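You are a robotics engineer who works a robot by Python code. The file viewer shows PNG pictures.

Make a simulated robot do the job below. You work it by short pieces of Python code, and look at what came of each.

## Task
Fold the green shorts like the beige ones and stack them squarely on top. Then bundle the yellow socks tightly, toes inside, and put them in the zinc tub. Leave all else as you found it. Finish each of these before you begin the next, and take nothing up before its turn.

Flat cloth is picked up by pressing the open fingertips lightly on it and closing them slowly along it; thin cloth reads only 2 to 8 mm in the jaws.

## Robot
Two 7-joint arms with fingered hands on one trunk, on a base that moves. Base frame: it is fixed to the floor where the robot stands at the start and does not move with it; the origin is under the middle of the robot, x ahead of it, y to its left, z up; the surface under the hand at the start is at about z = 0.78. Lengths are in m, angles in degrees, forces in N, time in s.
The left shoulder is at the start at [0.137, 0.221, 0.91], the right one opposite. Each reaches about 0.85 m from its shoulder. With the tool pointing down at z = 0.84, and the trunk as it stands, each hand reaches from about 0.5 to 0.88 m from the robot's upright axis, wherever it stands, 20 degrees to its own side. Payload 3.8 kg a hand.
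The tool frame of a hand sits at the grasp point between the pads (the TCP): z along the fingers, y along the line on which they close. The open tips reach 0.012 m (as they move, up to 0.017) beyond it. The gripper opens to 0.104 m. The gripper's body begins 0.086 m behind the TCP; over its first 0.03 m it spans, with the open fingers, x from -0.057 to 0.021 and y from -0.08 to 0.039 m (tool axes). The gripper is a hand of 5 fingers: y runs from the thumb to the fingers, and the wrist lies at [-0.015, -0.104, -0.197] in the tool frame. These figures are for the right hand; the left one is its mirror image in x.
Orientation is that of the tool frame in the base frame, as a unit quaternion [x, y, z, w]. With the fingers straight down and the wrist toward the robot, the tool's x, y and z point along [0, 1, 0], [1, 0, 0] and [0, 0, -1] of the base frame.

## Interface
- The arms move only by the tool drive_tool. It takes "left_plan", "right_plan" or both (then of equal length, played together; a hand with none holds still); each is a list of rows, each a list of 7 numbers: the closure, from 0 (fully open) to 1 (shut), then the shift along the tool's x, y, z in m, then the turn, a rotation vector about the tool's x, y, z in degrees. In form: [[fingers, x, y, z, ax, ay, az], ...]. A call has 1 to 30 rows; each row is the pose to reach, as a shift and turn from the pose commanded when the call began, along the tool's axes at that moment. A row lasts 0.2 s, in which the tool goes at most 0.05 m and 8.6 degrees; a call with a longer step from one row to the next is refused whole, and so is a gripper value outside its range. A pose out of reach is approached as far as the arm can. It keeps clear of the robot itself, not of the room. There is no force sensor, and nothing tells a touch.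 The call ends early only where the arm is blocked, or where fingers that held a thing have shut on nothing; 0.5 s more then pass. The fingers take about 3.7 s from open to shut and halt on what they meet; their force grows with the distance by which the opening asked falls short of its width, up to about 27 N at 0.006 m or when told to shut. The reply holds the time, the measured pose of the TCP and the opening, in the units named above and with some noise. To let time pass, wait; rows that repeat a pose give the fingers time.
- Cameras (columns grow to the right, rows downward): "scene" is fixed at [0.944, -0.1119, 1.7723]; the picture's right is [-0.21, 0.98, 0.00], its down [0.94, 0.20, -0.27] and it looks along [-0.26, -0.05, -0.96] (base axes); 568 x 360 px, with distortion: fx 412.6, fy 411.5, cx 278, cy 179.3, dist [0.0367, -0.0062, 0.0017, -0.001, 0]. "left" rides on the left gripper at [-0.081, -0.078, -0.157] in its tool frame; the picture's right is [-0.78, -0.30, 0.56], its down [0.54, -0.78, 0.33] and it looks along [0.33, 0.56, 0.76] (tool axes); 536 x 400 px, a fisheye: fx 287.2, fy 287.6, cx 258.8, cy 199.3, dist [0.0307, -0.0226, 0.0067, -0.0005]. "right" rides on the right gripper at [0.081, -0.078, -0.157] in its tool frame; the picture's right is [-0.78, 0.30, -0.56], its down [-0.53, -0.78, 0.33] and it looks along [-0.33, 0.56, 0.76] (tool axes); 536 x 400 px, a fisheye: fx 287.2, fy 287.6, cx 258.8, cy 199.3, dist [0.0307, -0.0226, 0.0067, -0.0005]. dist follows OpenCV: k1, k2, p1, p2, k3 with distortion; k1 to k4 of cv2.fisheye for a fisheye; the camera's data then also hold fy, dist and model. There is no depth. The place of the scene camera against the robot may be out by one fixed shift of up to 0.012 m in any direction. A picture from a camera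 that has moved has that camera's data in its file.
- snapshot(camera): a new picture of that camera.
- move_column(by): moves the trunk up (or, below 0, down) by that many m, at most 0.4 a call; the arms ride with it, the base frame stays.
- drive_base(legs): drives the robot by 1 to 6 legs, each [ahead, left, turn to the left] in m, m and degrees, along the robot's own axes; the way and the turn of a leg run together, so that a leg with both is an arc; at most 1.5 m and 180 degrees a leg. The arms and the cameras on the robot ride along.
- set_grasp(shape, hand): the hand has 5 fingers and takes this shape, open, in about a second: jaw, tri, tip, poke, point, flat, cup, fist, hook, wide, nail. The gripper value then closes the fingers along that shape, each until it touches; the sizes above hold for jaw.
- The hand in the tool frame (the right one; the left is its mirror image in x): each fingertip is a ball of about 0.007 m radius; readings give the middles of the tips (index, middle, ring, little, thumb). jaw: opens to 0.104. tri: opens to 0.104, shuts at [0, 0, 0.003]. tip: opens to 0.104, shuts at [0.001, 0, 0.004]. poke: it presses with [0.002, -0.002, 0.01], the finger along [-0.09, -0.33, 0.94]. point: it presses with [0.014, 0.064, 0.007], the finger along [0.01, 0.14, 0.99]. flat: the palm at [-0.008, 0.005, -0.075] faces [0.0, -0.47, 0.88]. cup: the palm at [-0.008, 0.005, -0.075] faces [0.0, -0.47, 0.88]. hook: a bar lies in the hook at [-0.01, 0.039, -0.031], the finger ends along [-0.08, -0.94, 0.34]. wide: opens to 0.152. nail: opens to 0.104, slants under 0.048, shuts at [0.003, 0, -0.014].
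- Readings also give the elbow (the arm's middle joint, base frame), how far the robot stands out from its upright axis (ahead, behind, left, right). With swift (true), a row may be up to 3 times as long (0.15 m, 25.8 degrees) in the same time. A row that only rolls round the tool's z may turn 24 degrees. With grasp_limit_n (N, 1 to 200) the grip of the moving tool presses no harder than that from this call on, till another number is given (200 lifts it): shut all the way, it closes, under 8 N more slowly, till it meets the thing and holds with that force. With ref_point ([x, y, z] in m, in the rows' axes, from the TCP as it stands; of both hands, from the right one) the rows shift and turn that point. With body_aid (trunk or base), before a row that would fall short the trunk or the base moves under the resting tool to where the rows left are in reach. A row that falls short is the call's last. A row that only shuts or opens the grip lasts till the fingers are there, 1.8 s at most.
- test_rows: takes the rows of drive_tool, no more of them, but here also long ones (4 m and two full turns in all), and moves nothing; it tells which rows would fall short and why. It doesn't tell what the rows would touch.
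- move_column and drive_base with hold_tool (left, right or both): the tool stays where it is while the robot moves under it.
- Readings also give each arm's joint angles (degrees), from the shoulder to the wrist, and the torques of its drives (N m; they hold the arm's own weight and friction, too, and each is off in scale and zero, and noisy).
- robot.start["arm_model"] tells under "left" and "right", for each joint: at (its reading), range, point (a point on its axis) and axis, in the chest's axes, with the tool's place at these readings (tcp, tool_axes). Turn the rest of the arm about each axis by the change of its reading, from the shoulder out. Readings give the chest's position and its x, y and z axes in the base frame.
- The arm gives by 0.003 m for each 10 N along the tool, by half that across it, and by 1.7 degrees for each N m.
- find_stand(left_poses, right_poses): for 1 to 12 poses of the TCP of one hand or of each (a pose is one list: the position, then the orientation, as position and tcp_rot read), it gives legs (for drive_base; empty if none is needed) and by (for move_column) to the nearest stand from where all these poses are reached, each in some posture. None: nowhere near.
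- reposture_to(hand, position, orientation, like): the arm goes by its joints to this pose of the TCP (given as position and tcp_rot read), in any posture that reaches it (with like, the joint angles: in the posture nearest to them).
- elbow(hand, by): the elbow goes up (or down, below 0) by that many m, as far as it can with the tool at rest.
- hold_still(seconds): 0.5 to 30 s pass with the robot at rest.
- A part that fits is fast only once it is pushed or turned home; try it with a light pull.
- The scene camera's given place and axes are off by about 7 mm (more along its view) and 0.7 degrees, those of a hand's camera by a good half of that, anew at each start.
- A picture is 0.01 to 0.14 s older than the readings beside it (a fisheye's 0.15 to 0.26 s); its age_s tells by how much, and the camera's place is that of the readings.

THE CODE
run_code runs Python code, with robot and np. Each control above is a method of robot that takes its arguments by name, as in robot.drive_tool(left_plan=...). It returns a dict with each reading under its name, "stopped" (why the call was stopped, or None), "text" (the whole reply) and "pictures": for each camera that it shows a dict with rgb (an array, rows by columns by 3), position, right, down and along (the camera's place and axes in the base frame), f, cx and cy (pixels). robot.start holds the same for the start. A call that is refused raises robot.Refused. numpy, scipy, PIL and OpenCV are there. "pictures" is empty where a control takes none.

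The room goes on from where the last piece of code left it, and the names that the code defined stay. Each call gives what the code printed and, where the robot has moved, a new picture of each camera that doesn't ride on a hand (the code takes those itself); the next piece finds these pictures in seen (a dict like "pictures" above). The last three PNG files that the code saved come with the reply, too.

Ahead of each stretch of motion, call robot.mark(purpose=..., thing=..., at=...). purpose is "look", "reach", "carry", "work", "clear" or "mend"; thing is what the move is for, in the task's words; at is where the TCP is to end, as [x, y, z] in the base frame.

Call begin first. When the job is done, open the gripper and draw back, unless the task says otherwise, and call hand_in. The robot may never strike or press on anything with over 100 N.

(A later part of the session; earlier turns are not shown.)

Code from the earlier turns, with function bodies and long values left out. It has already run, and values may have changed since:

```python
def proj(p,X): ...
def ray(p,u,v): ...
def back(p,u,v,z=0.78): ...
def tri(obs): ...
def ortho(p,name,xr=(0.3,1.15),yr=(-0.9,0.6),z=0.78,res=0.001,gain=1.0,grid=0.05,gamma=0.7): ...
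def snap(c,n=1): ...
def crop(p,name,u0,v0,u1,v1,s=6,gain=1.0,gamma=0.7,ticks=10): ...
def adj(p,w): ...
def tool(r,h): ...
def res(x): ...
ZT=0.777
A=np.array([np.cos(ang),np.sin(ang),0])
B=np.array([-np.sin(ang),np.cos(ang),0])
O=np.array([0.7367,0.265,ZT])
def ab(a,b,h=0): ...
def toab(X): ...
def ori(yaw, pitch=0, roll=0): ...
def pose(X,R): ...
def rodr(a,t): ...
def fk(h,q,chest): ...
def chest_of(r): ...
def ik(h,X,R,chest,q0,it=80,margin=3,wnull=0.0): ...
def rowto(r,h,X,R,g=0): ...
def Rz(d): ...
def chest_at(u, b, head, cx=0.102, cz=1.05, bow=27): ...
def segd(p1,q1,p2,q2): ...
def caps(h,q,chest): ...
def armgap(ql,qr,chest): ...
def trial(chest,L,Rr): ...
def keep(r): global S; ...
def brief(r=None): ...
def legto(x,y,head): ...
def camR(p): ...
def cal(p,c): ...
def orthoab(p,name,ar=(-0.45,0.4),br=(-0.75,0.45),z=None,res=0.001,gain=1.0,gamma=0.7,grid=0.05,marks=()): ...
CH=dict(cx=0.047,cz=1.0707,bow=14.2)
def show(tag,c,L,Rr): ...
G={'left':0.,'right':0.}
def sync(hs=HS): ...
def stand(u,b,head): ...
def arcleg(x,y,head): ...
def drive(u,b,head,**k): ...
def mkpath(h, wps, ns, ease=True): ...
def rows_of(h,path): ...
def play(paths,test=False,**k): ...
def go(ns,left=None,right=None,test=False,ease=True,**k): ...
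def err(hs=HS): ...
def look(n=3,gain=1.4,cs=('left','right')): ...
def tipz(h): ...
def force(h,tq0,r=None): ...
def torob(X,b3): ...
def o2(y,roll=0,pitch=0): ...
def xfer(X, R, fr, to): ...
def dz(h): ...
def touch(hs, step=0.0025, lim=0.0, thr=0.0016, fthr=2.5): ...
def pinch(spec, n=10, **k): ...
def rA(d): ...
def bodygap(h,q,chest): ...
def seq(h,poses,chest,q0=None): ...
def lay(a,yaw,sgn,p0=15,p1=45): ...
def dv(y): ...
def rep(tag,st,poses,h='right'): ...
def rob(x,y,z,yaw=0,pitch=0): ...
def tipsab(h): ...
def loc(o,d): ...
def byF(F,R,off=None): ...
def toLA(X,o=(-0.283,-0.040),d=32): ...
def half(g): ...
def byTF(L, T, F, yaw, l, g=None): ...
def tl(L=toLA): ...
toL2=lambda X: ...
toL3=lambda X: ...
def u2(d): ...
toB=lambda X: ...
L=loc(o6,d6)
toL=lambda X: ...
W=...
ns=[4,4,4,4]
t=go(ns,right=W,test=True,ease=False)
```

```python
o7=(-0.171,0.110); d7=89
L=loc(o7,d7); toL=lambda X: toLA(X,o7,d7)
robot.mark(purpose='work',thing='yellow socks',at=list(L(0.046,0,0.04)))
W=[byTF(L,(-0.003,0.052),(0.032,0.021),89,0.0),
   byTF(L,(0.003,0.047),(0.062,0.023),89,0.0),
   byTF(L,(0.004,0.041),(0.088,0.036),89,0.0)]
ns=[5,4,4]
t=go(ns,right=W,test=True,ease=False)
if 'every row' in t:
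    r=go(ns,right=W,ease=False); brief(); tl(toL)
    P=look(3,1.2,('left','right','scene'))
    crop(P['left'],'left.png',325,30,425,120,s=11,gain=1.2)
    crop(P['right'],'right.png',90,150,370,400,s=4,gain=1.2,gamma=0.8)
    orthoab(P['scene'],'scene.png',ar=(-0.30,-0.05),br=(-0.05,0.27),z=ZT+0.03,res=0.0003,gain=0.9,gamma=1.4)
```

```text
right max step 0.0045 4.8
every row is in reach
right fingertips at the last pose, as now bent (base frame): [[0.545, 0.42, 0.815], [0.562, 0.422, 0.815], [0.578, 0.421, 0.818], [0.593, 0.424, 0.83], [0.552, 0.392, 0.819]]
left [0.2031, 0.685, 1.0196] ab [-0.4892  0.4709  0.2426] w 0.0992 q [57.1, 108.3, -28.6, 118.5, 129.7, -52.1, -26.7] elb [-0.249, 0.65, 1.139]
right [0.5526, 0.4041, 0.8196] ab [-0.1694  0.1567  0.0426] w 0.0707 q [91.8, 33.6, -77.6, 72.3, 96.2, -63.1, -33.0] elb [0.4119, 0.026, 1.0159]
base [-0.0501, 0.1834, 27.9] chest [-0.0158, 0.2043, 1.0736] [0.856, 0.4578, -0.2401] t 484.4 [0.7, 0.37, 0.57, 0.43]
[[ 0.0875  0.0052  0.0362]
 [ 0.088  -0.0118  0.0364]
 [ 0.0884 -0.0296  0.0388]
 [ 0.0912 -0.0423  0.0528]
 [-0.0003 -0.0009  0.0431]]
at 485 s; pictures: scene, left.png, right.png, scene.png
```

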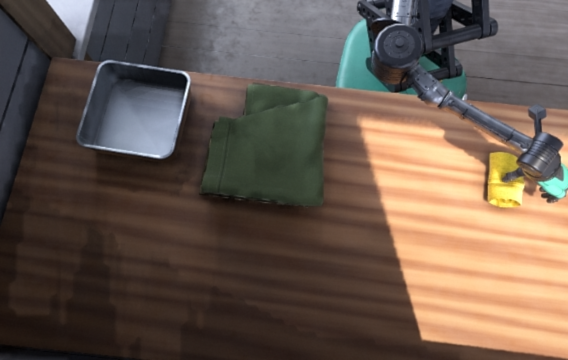

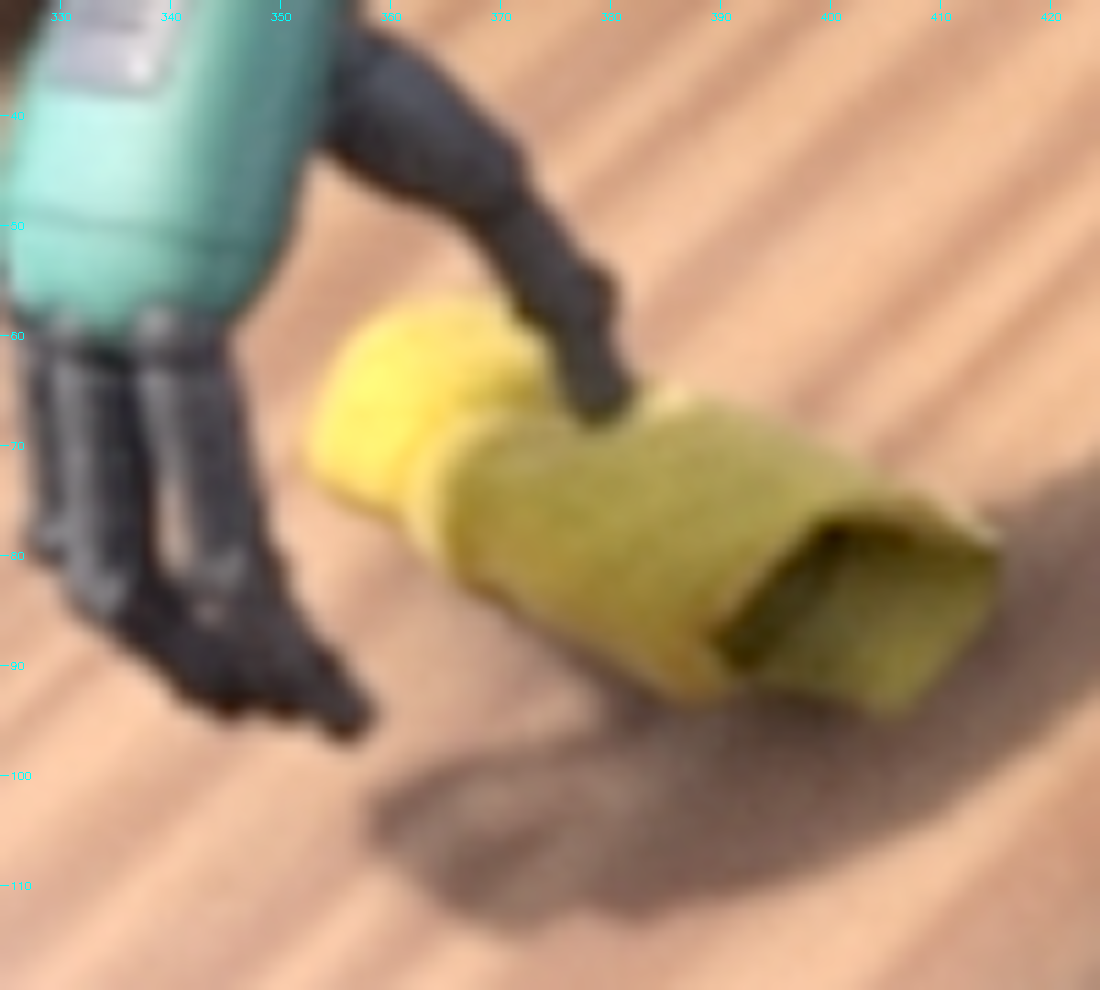

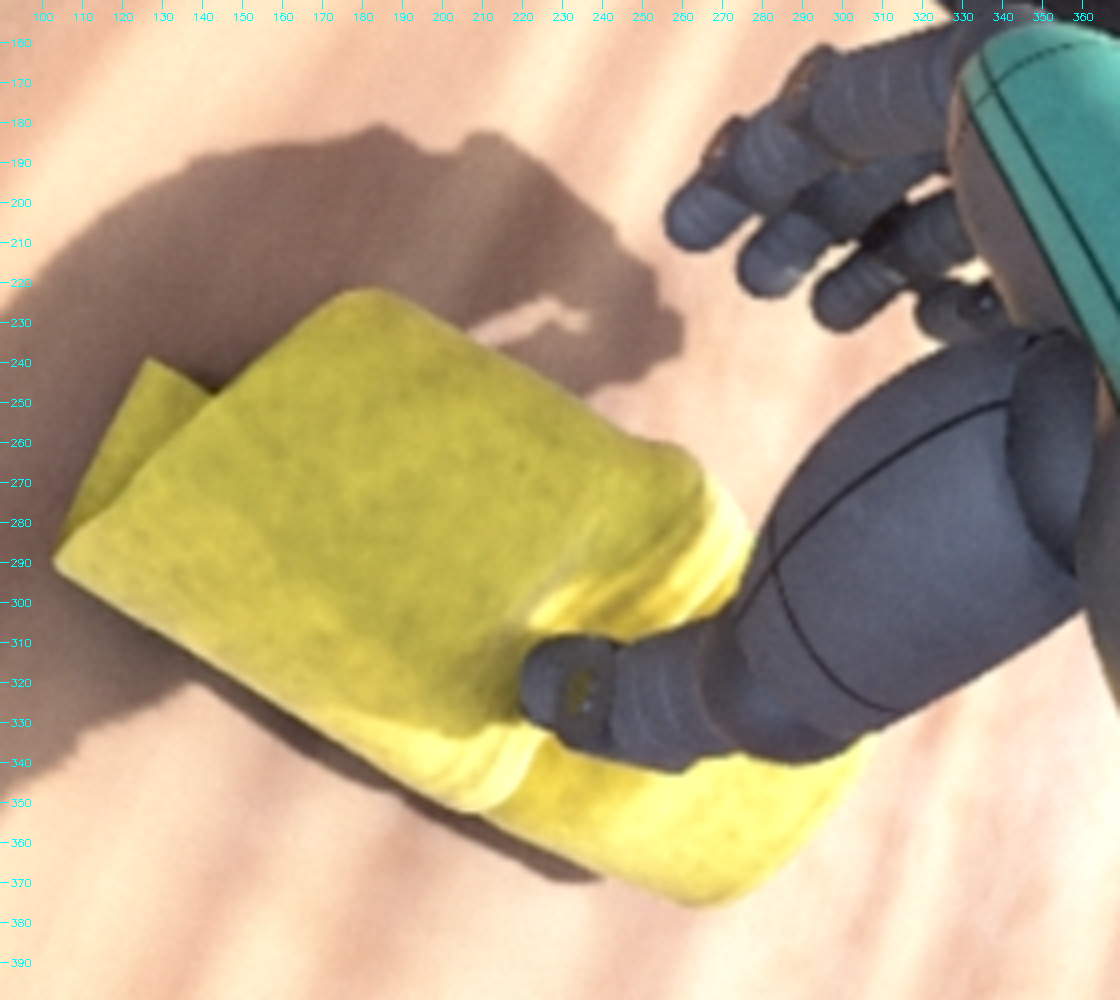

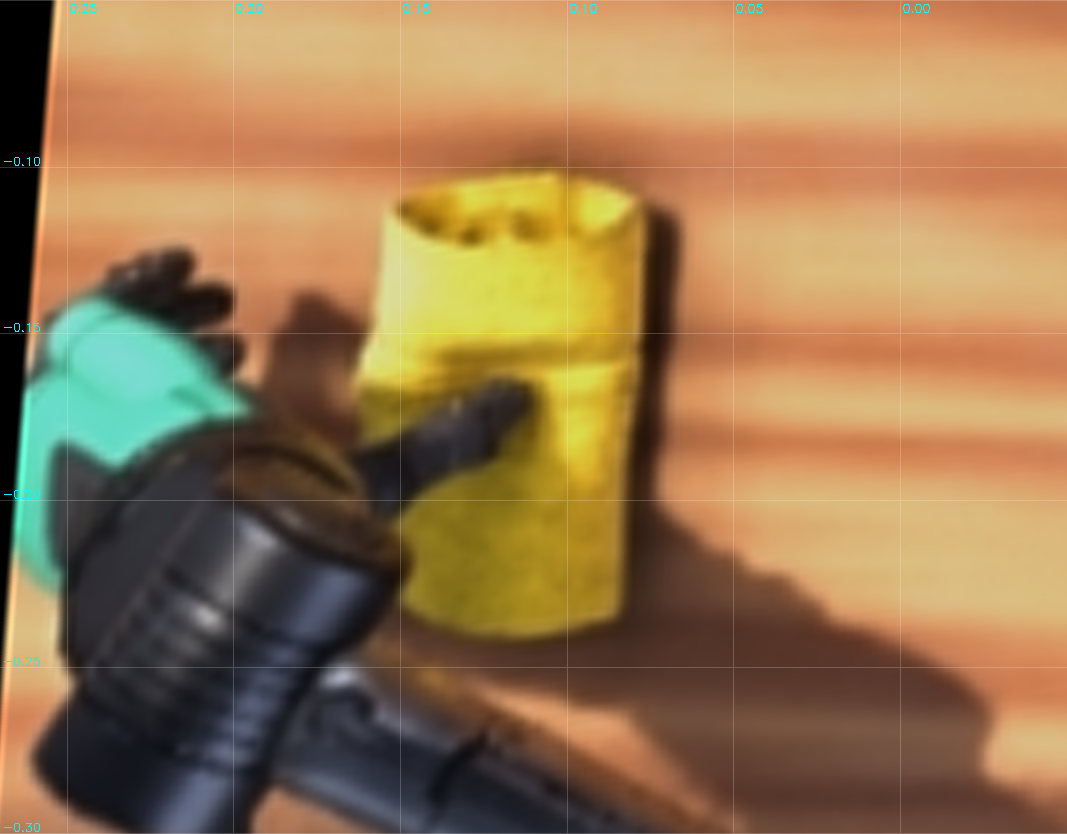

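```python
for nm,uv,h in [('cuffcorner',(127,239),0.004),('rearL',(103,290),0.03),('frontL',(178,222),0.02),('farRear',(265,376),0.03),('farTop',(303,340),0.04)]:
    X=back(P['right'],*uv,ZT+h); print(nm,toab(X).round(3))
robot.mark(purpose='reach',thing='yellow socks',at=list(ab(-0.173,0.120,0.075)))
W=[(ab(-0.170,0.152,0.074),o2(84,0,-2),0.15),(ab(-0.172,0.130,0.090),o2(42,0,0),0.0),(ab(-0.173,0.120,0.075),o2(4,0,0),0.0)]
ns=[3,7,7]
t=go(ns,right=W,test=True)
if 'every row' in t:
    r=go(ns,right=W)
    r=keep(robot.set_grasp(shape='wide',hand='right')); G['right']=0; brief(); print(np.round(S['right_fingertips'],4)); print(np.round(tipsab('right'),4))
    P=look(3,1.2,('left','right','scene'))
    crop(P['left'],'left.png',305,0,445,120,s=8,gain=1.2)
    crop(P['right'],'right.png',90,130,400,400,s=3,gain=1.2,gamma=0.8)
    orthoab(P['scene'],'scene.png',ar=(-0.30,-0.05),br=(-0.05,0.27),z=ZT+0.03,res=0.0003,gain=0.9,gamma=1.4)
```

```text
cuffcorner [-0.246  0.131  0.004]
rearL [-0.245  0.092  0.03 ]
frontL [-0.222  0.156  0.02 ]
farRear [-0.122  0.081  0.03 ]
farTop [-0.107  0.115  0.04 ]
right max step 0.0094 7.5
every row is in reach
right fingertips at the last pose, as now bent (base frame): [[0.592, 0.38, 0.848], [0.595, 0.364, 0.848], [0.599, 0.347, 0.851], [0.603, 0.334, 0.865], [0.509, 0.36, 0.849]]
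left [0.2033, 0.6851, 1.0194] ab [-0.489   0.471   0.2424] w 0.0992 q [57.2, 108.4, -28.5, 118.5, 129.8, -52.2, -26.7] elb [-0.2491, 0.65, 1.1378]
right [0.5532, 0.3678, 0.8514] ab [-0.1724  0.1205  0.0744] w 0.1494 q [100.2, 37.8, -87.7, 98.5, 50.5, -83.6, 80.9] elb [0.415, 0.0081, 1.048]
base [-0.0501, 0.1834, 27.9] chest [-0.0152, 0.2049, 1.0724] [0.8557, 0.4576, -0.2416] t 489.6 [0.71, 0.37, 0.57, 0.44]
[[ 0.0059  0.0817 -0.0129]
 [-0.0111  0.0808 -0.0118]
 [-0.0268  0.0793 -0.013 ]
 [-0.0438  0.0731 -0.0319]
 [ 0.0002 -0.0831 -0.0135]]
[[-0.0913  0.1322  0.0874]
 [-0.091   0.1152  0.0863]
 [-0.0914  0.0995  0.0875]
 [-0.0964  0.082   0.1064]
 [-0.2553  0.1147  0.0878]]
at 490 s; pictures: scene, left.png, right.png, scene.png
```

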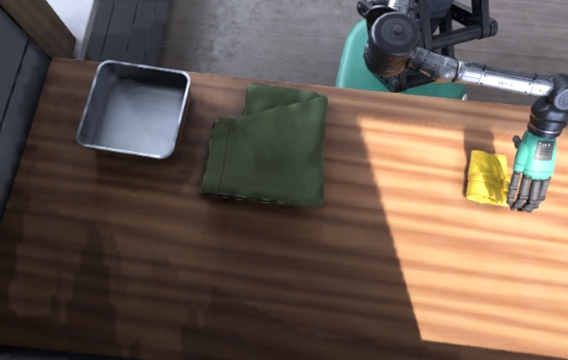

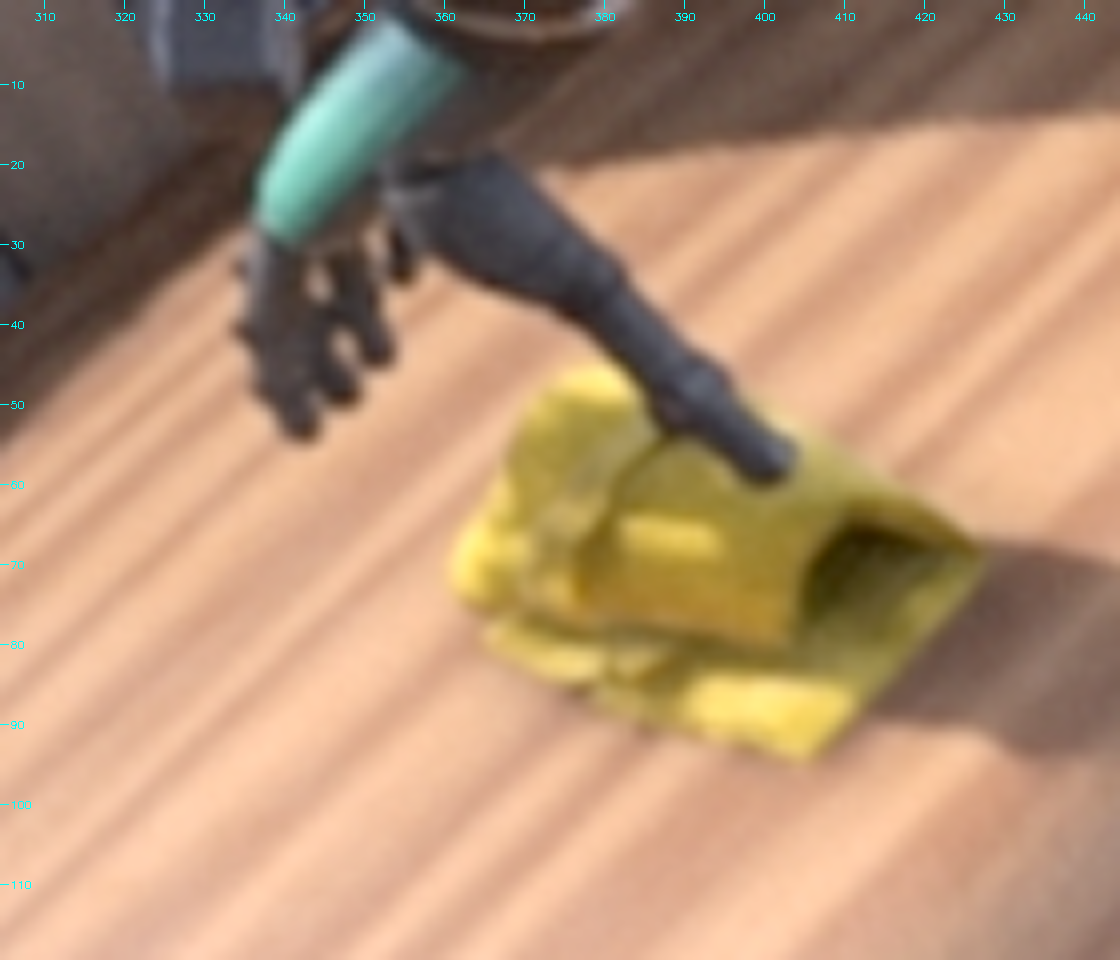

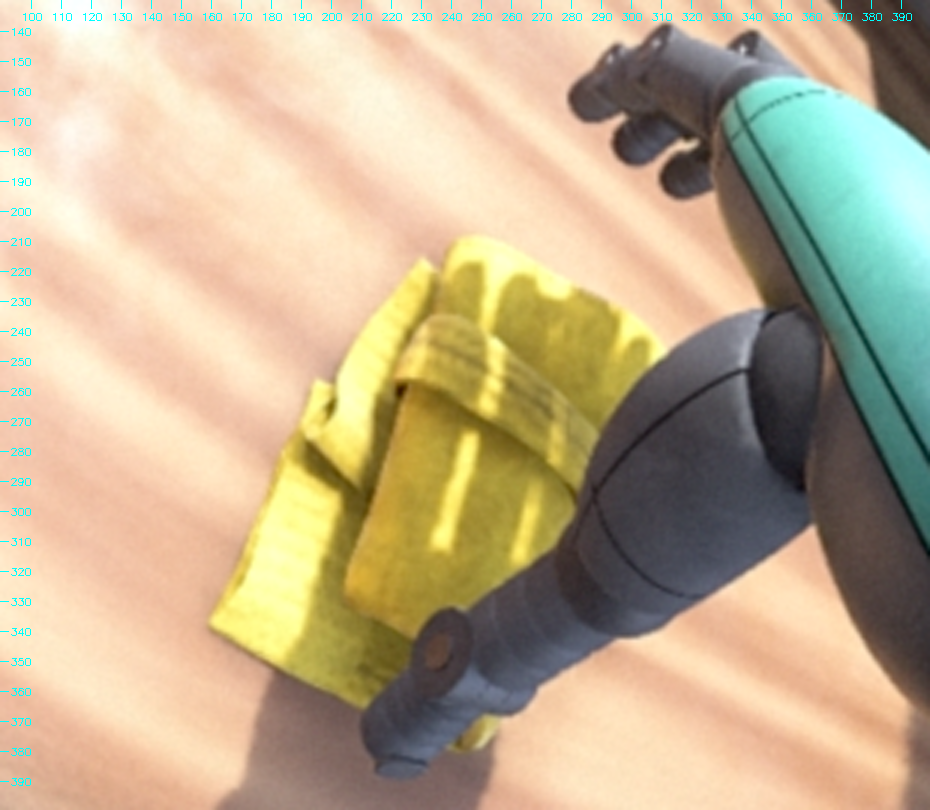

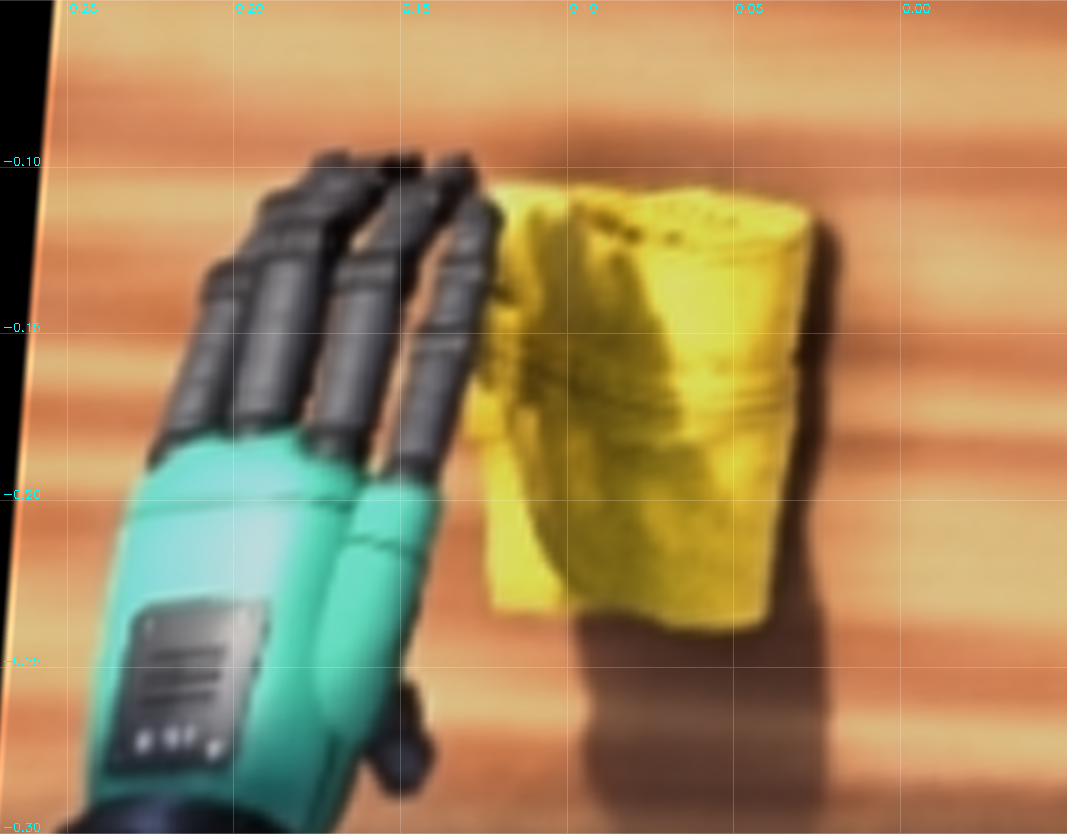

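```python
for nm,uv,h in [('cuffcorner',(160,338),0.004),('nearRear',(250,379),0.02),('ridgeNear',(205,325),0.025),('farFront',(243,209),0.025),('farMid',(308,242),0.035),('cuffFar',(231,216),0.008)]:
    X=back(P['right'],*uv,ZT+h); print(nm,toab(X).round(3))
for a_,b_ in [((160,338),(406,94)),((250,379),(428,68)),((205,325),(403,79))]:
    X,e=tri([(P['right'],*a_),(P['left'],*b_)]); print(toab(X).round(3),np.round(e,4))
```

```text
cuffcorner [-0.247  0.132  0.004]
nearRear [-0.247  0.052  0.02 ]
ridgeNear [-0.223  0.111  0.025]
farFront [-0.118  0.126  0.025]
farMid [-0.109  0.054  0.035]
cuffFar [-0.121  0.128  0.008]
[-0.248  0.129 -0.001] [0.0022 0.0022]
[-0.246  0.038 -0.001] [0. 0.]
[-0.222  0.101  0.008] [0.0034 0.0034]
at 490 s; pictures: none, as the robot has not moved
```

```python
Rw=o2(4,0,0)
def wz(g):
    y=0.0825-0.0755*g
    return 0.0095-9.1*(y-0.033)**2
robot.mark(purpose='reach',thing='yellow socks',at=list(ab(-0.179,0.088,0.0)))
W=[(ab(-0.179,0.092,0.040),Rw,0.0),(ab(-0.179,0.088,0.009+wz(0)),Rw,0.0)]
ns=[4,5]
t=go(ns,right=W,test=True)
if 'every row' in t:
    go(ns,right=W)
    robot.mark(purpose='work',thing='yellow socks',at=list(ab(-0.172,0.088,0.017)))
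    gs=np.linspace(0,0.46,13)[1:]
    path=[(ab(-0.179+0.008*g/0.46,0.088,0.009+wz(max(0,g-0.02))),Rw,float(g)) for g in gs]
    path+=[path[-1]]
    r=play({'right':path},grasp_limit_n=8); brief(); print(np.round(tipsab('right'),4))
    P=look(3,1.2,('left','right','scene'))
    crop(P['left'],'left.png',325,20,445,120,s=9,gain=1.2)
    crop(P['right'],'right.png',90,130,400,400,s=3,gain=1.2,gamma=0.8)
    orthoab(P['scene'],'scene.png',ar=(-0.30,-0.05),br=(-0.05,0.27),z=ZT+0.03,res=0.0003,gain=0.9,gamma=1.4)
```

```text
right max step 0.0127 0.0
every row is in reach
right fingertips at the last pose, as now bent (base frame): [[0.63, 0.355, 0.786], [0.632, 0.338, 0.785], [0.633, 0.322, 0.786], [0.63, 0.304, 0.805], [0.468, 0.321, 0.787]]
left [0.2033, 0.6851, 1.0194] ab [-0.489   0.471   0.2424] w 0.0992 q [57.2, 108.4, -28.5, 118.5, 129.8, -52.2, -26.7] elb [-0.249, 0.6491, 1.138]
right [0.5585, 0.3353, 0.7919] ab [-0.1703  0.0877  0.0149] w 0.0849 q [94.6, 43.3, -90.6, 101.4, 45.0, -77.7, 82.8] elb [0.4098, -0.021, 1.025]
base [-0.0501, 0.1834, 27.9] chest [-0.0152, 0.2049, 1.0724] [0.8557, 0.4576, -0.2417] t 495.0 [0.68, 0.37, 0.57, 0.46]
[[-0.1242  0.0969  0.0109]
 [-0.1229  0.0802  0.0104]
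 [-0.1233  0.0646  0.0151]
 [-0.1216  0.0479  0.029 ]
 [-0.2179  0.0845  0.0107]]
at 499 s; pictures: scene, left.png, right.png, scene.png
```

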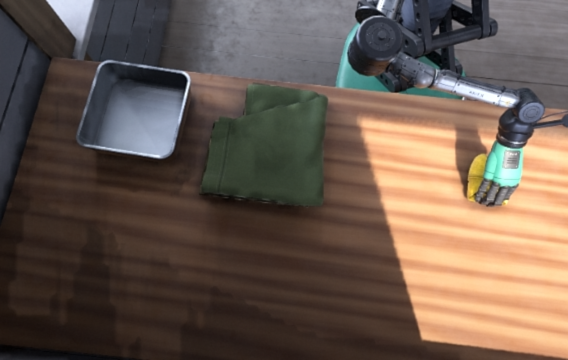

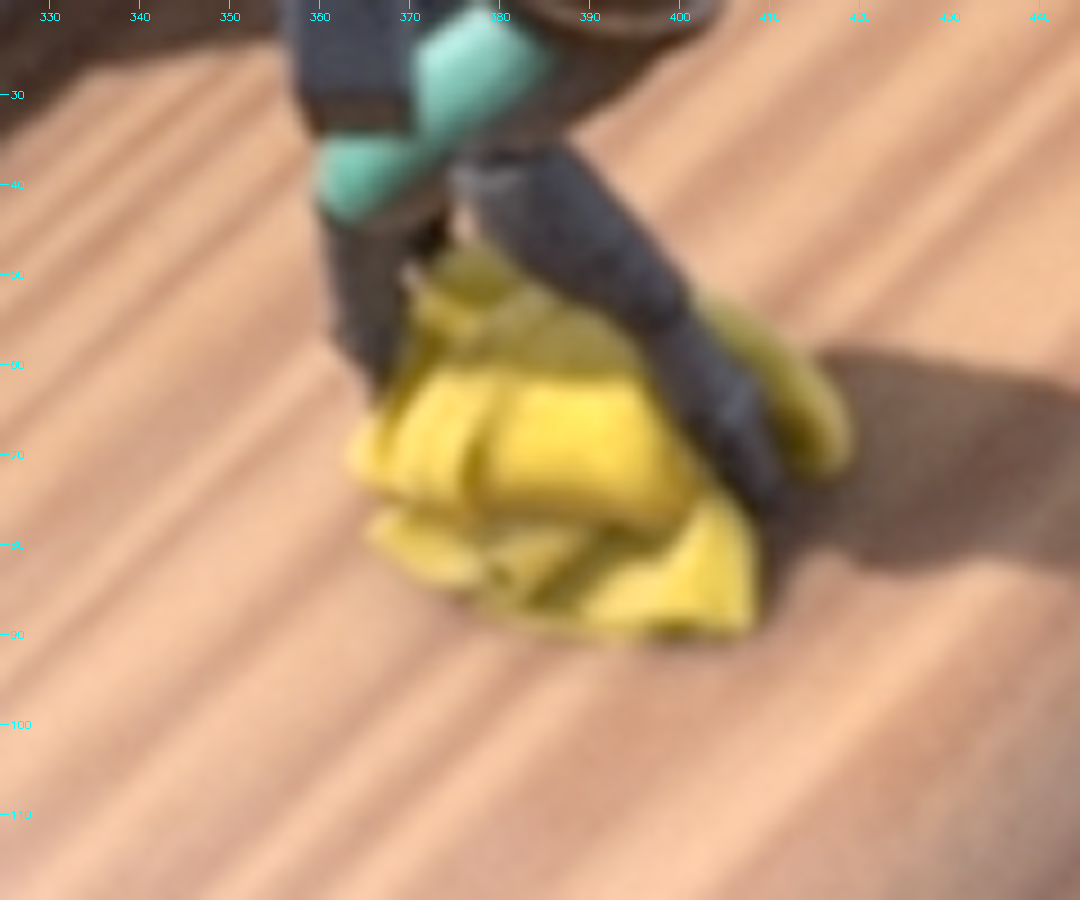

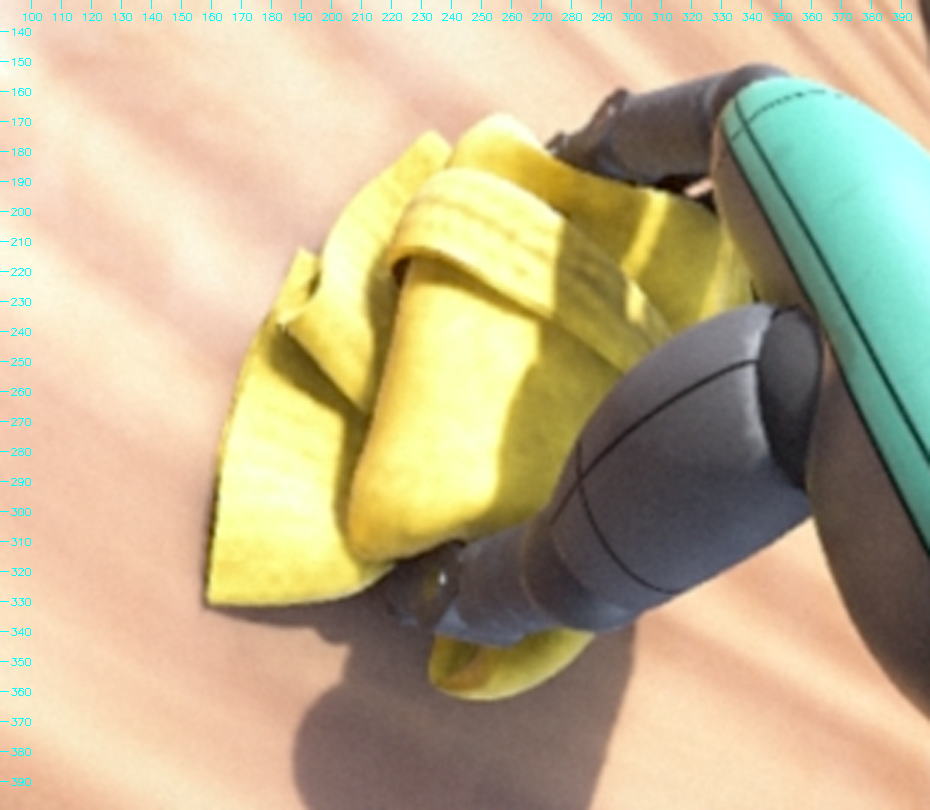

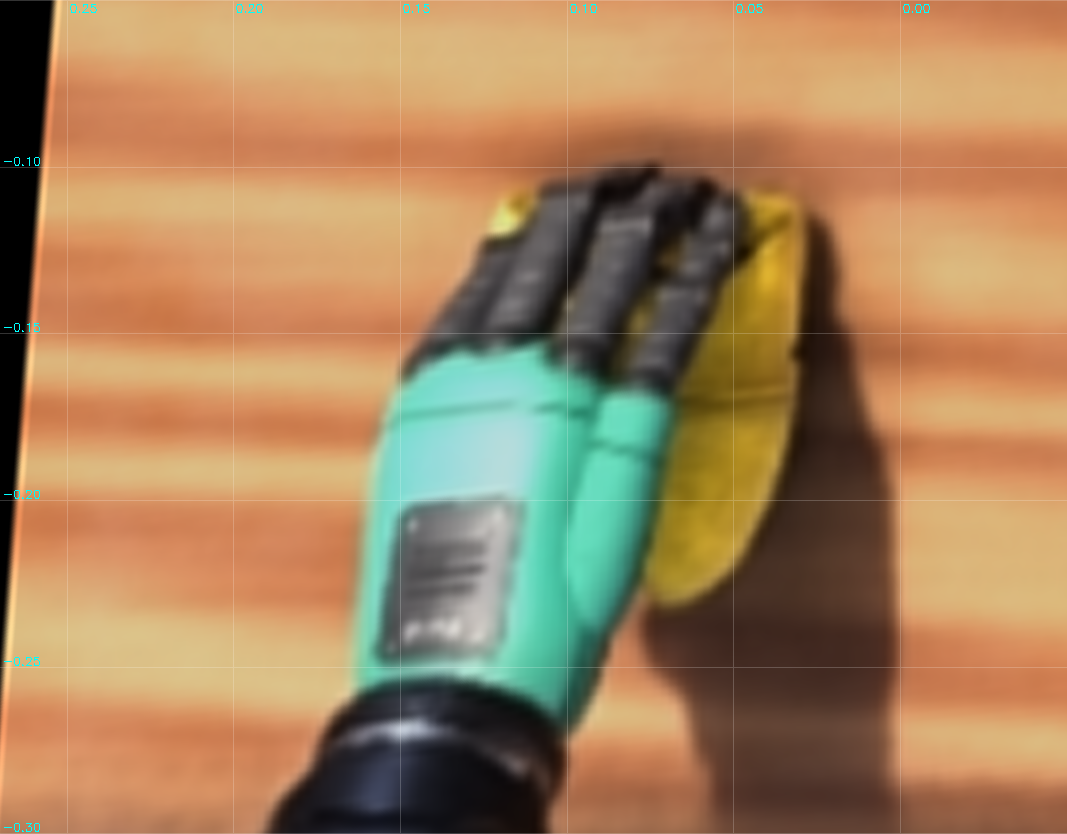

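```python
def byW(L,T,F,yaw,l,g=None):
    X,R,_=byTF(L,T,F,yaw,l)
    sep=np.linalg.norm(np.array(F)-np.array(T))
    return (X,R,float(np.clip((0.0825-sep/2)/0.0755,0,1)) if g is None else g)
robot.mark(purpose='reach',thing='yellow socks',at=list(ab(-0.172,0.06,0.085)))
W=[(ab(-0.174,0.088,0.016),Rw,0.24),(ab(-0.175,0.087,0.065),Rw,0.16),(ab(-0.174,0.075,0.090),o2(45,0,6),0.3),(ab(-0.172,0.055,0.075),o2(86,0,15),0.45)]
ns=[4,4,6,6]
t=go(ns,right=W,test=True,ease=False)
if 'every row' in t:
    go(ns,right=W,ease=False); brief(); print(np.round(tipsab('right'),4))
    P=look(3,1.2,('left','right','scene'))
    crop(P['left'],'left.png',335,10,455,110,s=9,gain=1.2)
    crop(P['right'],'right.png',110,130,370,370,s=4,gain=1.2,gamma=0.8)
    orthoab(P['scene'],'scene.png',ar=(-0.30,-0.05),br=(-0.05,0.27),z=ZT+0.03,res=0.0003,gain=0.9,gamma=1.4)
```

```text
right max step 0.0164 7.0
every row is in reach
right fingertips at the last pose, as now bent (base frame): [[0.553, 0.35, 0.86], [0.57, 0.351, 0.86], [0.587, 0.35, 0.864], [0.602, 0.348, 0.879], [0.562, 0.256, 0.836]]
left [0.2033, 0.6851, 1.0195] ab [-0.489   0.471   0.2425] w 0.0992 q [57.1, 108.3, -28.7, 118.5, 129.7, -52.0, -26.7] elb [-0.249, 0.6498, 1.1389]
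right [0.5605, 0.3033, 0.8515] ab [-0.1715  0.0556  0.0745] w 0.089 q [87.7, 60.9, -76.7, 91.1, 118.2, -49.0, -48.2] elb [0.3799, -0.108, 1.024]
base [-0.0501, 0.1834, 27.9] chest [-0.0158, 0.2046, 1.0738] [0.8561, 0.4578, -0.24] t 504.4 [0.66, 0.37, 0.57, 0.53]
[[-0.1737  0.1058  0.0824]
 [-0.1573  0.1066  0.0835]
 [-0.1413  0.1016  0.0878]
 [-0.1258  0.0965  0.1011]
 [-0.175   0.0091  0.0579]]
at 504 s; pictures: scene, left.png, right.png, scene.png
```

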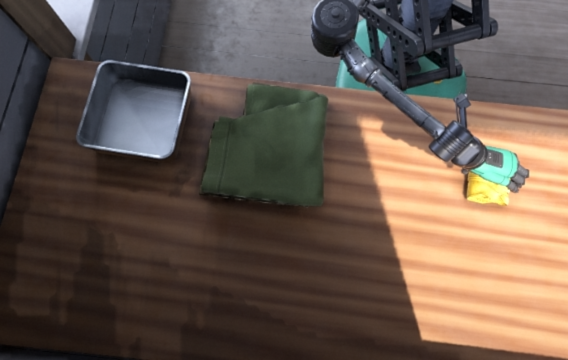

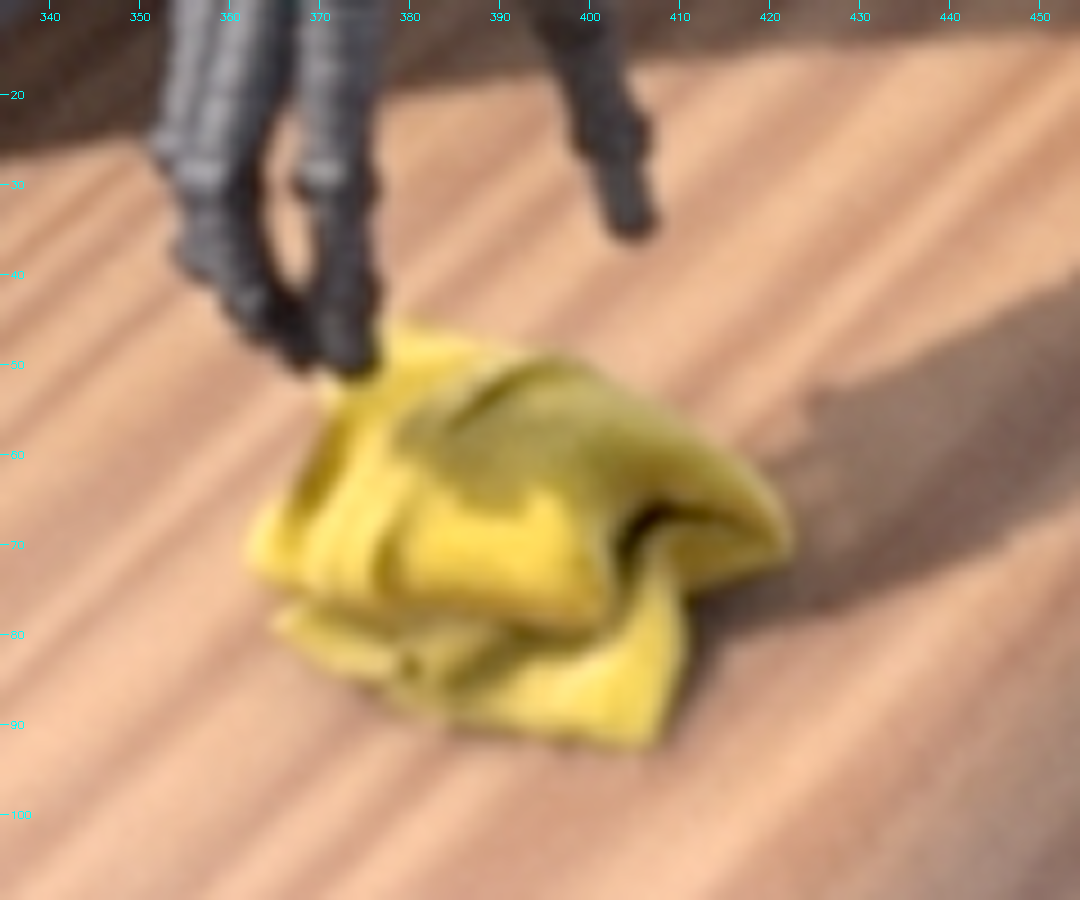

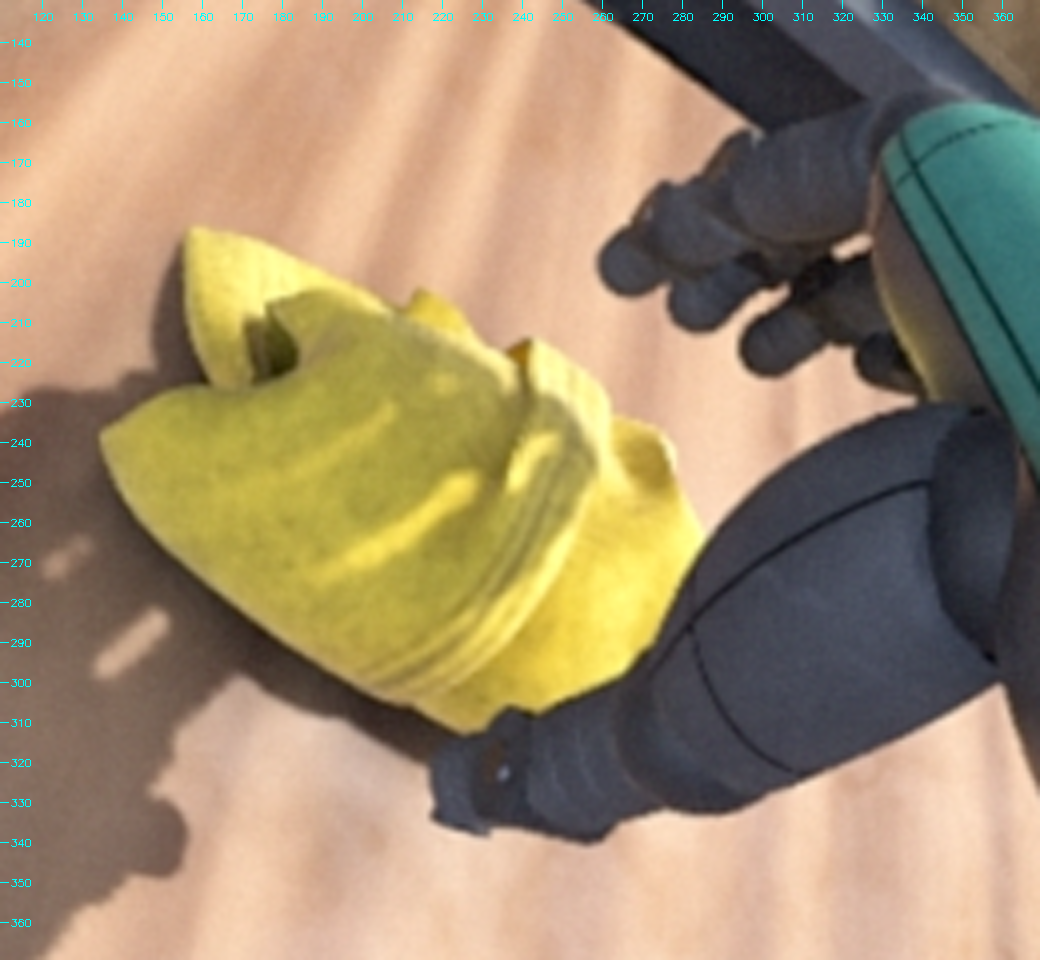

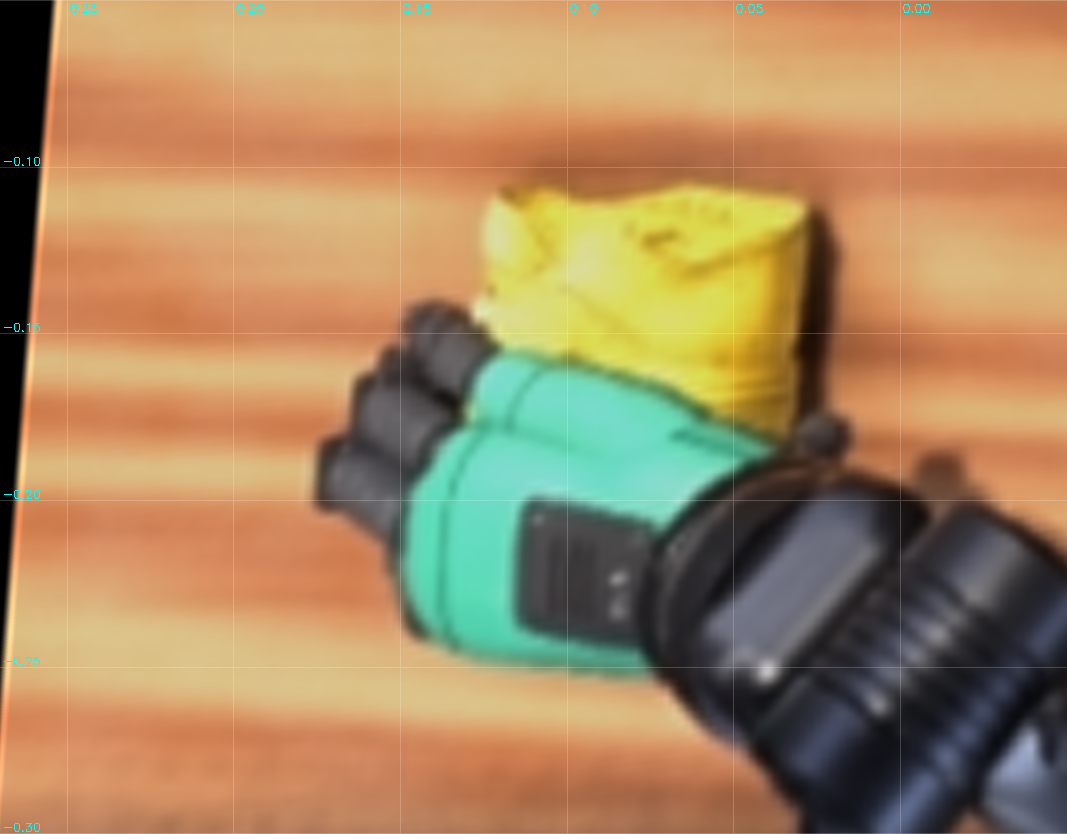

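```python
Ps=look(5,1.0,('scene',))['scene']
crop(Ps,'tub.png',65,45,205,175,s=8,gain=1.3,gamma=0.8)
print(CH); print(O,A,B)
print(S['text'][-900:])
```

```text
{'cx': 0.047, 'cz': 1.0707, 'bow': 14.2}
[0.7367 0.265  0.777 ] [0.9951 0.0993 0.    ] [-0.0993  0.9951  0.    ]
 129.7, -52.0, -26.7]
left_joint torques: [5.96, 7.76, 7.52, -1.67, 0.42, 0.88, 0.05]
left_elbow: [-0.249, 0.6498, 1.1389]
right_position: [0.5605, 0.3033, 0.8515]
right_tcp_rot: [-0.015, 0.992, 0.128, -0.004]
right_grip_width: 0.089
right_shape: wide
right_fingertips: [[0.0056, 0.0503, 0.0051], [-0.0107, 0.0524, 0.0044], [-0.0269, 0.0498, -0.0008], [-0.0427, 0.0493, -0.0147], [0.0002, -0.0493, 0.0042]]
right_joint angles: [87.7, 60.9, -76.7, 91.1, 118.2, -49.0, -48.2]
right_joint torques: [14.4, 1.88, 8.0, 0.73, 0.34, 0.67, 0.02]
right_elbow: [0.3799, -0.108, 1.024]
right joints allow a turn about the tool's z of: [200.0, -130.0]
trunk travel left (down, up): [-0.151, 0.305]
robot x, y, heading: [-0.0501, 0.1834, 27.9]
stands out: [0.66, 0.37, 0.57, 0.53]
chest position: [-0.0158, 0.2046, 1.0738]
chest axes: [[0.8561, 0.4578, -0.24], [-0.4716, 0.8818, -0.0001], [0.2116, 0.1132, 0.9708]]
at 504 s; pictures: scene.png, tub.png
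```

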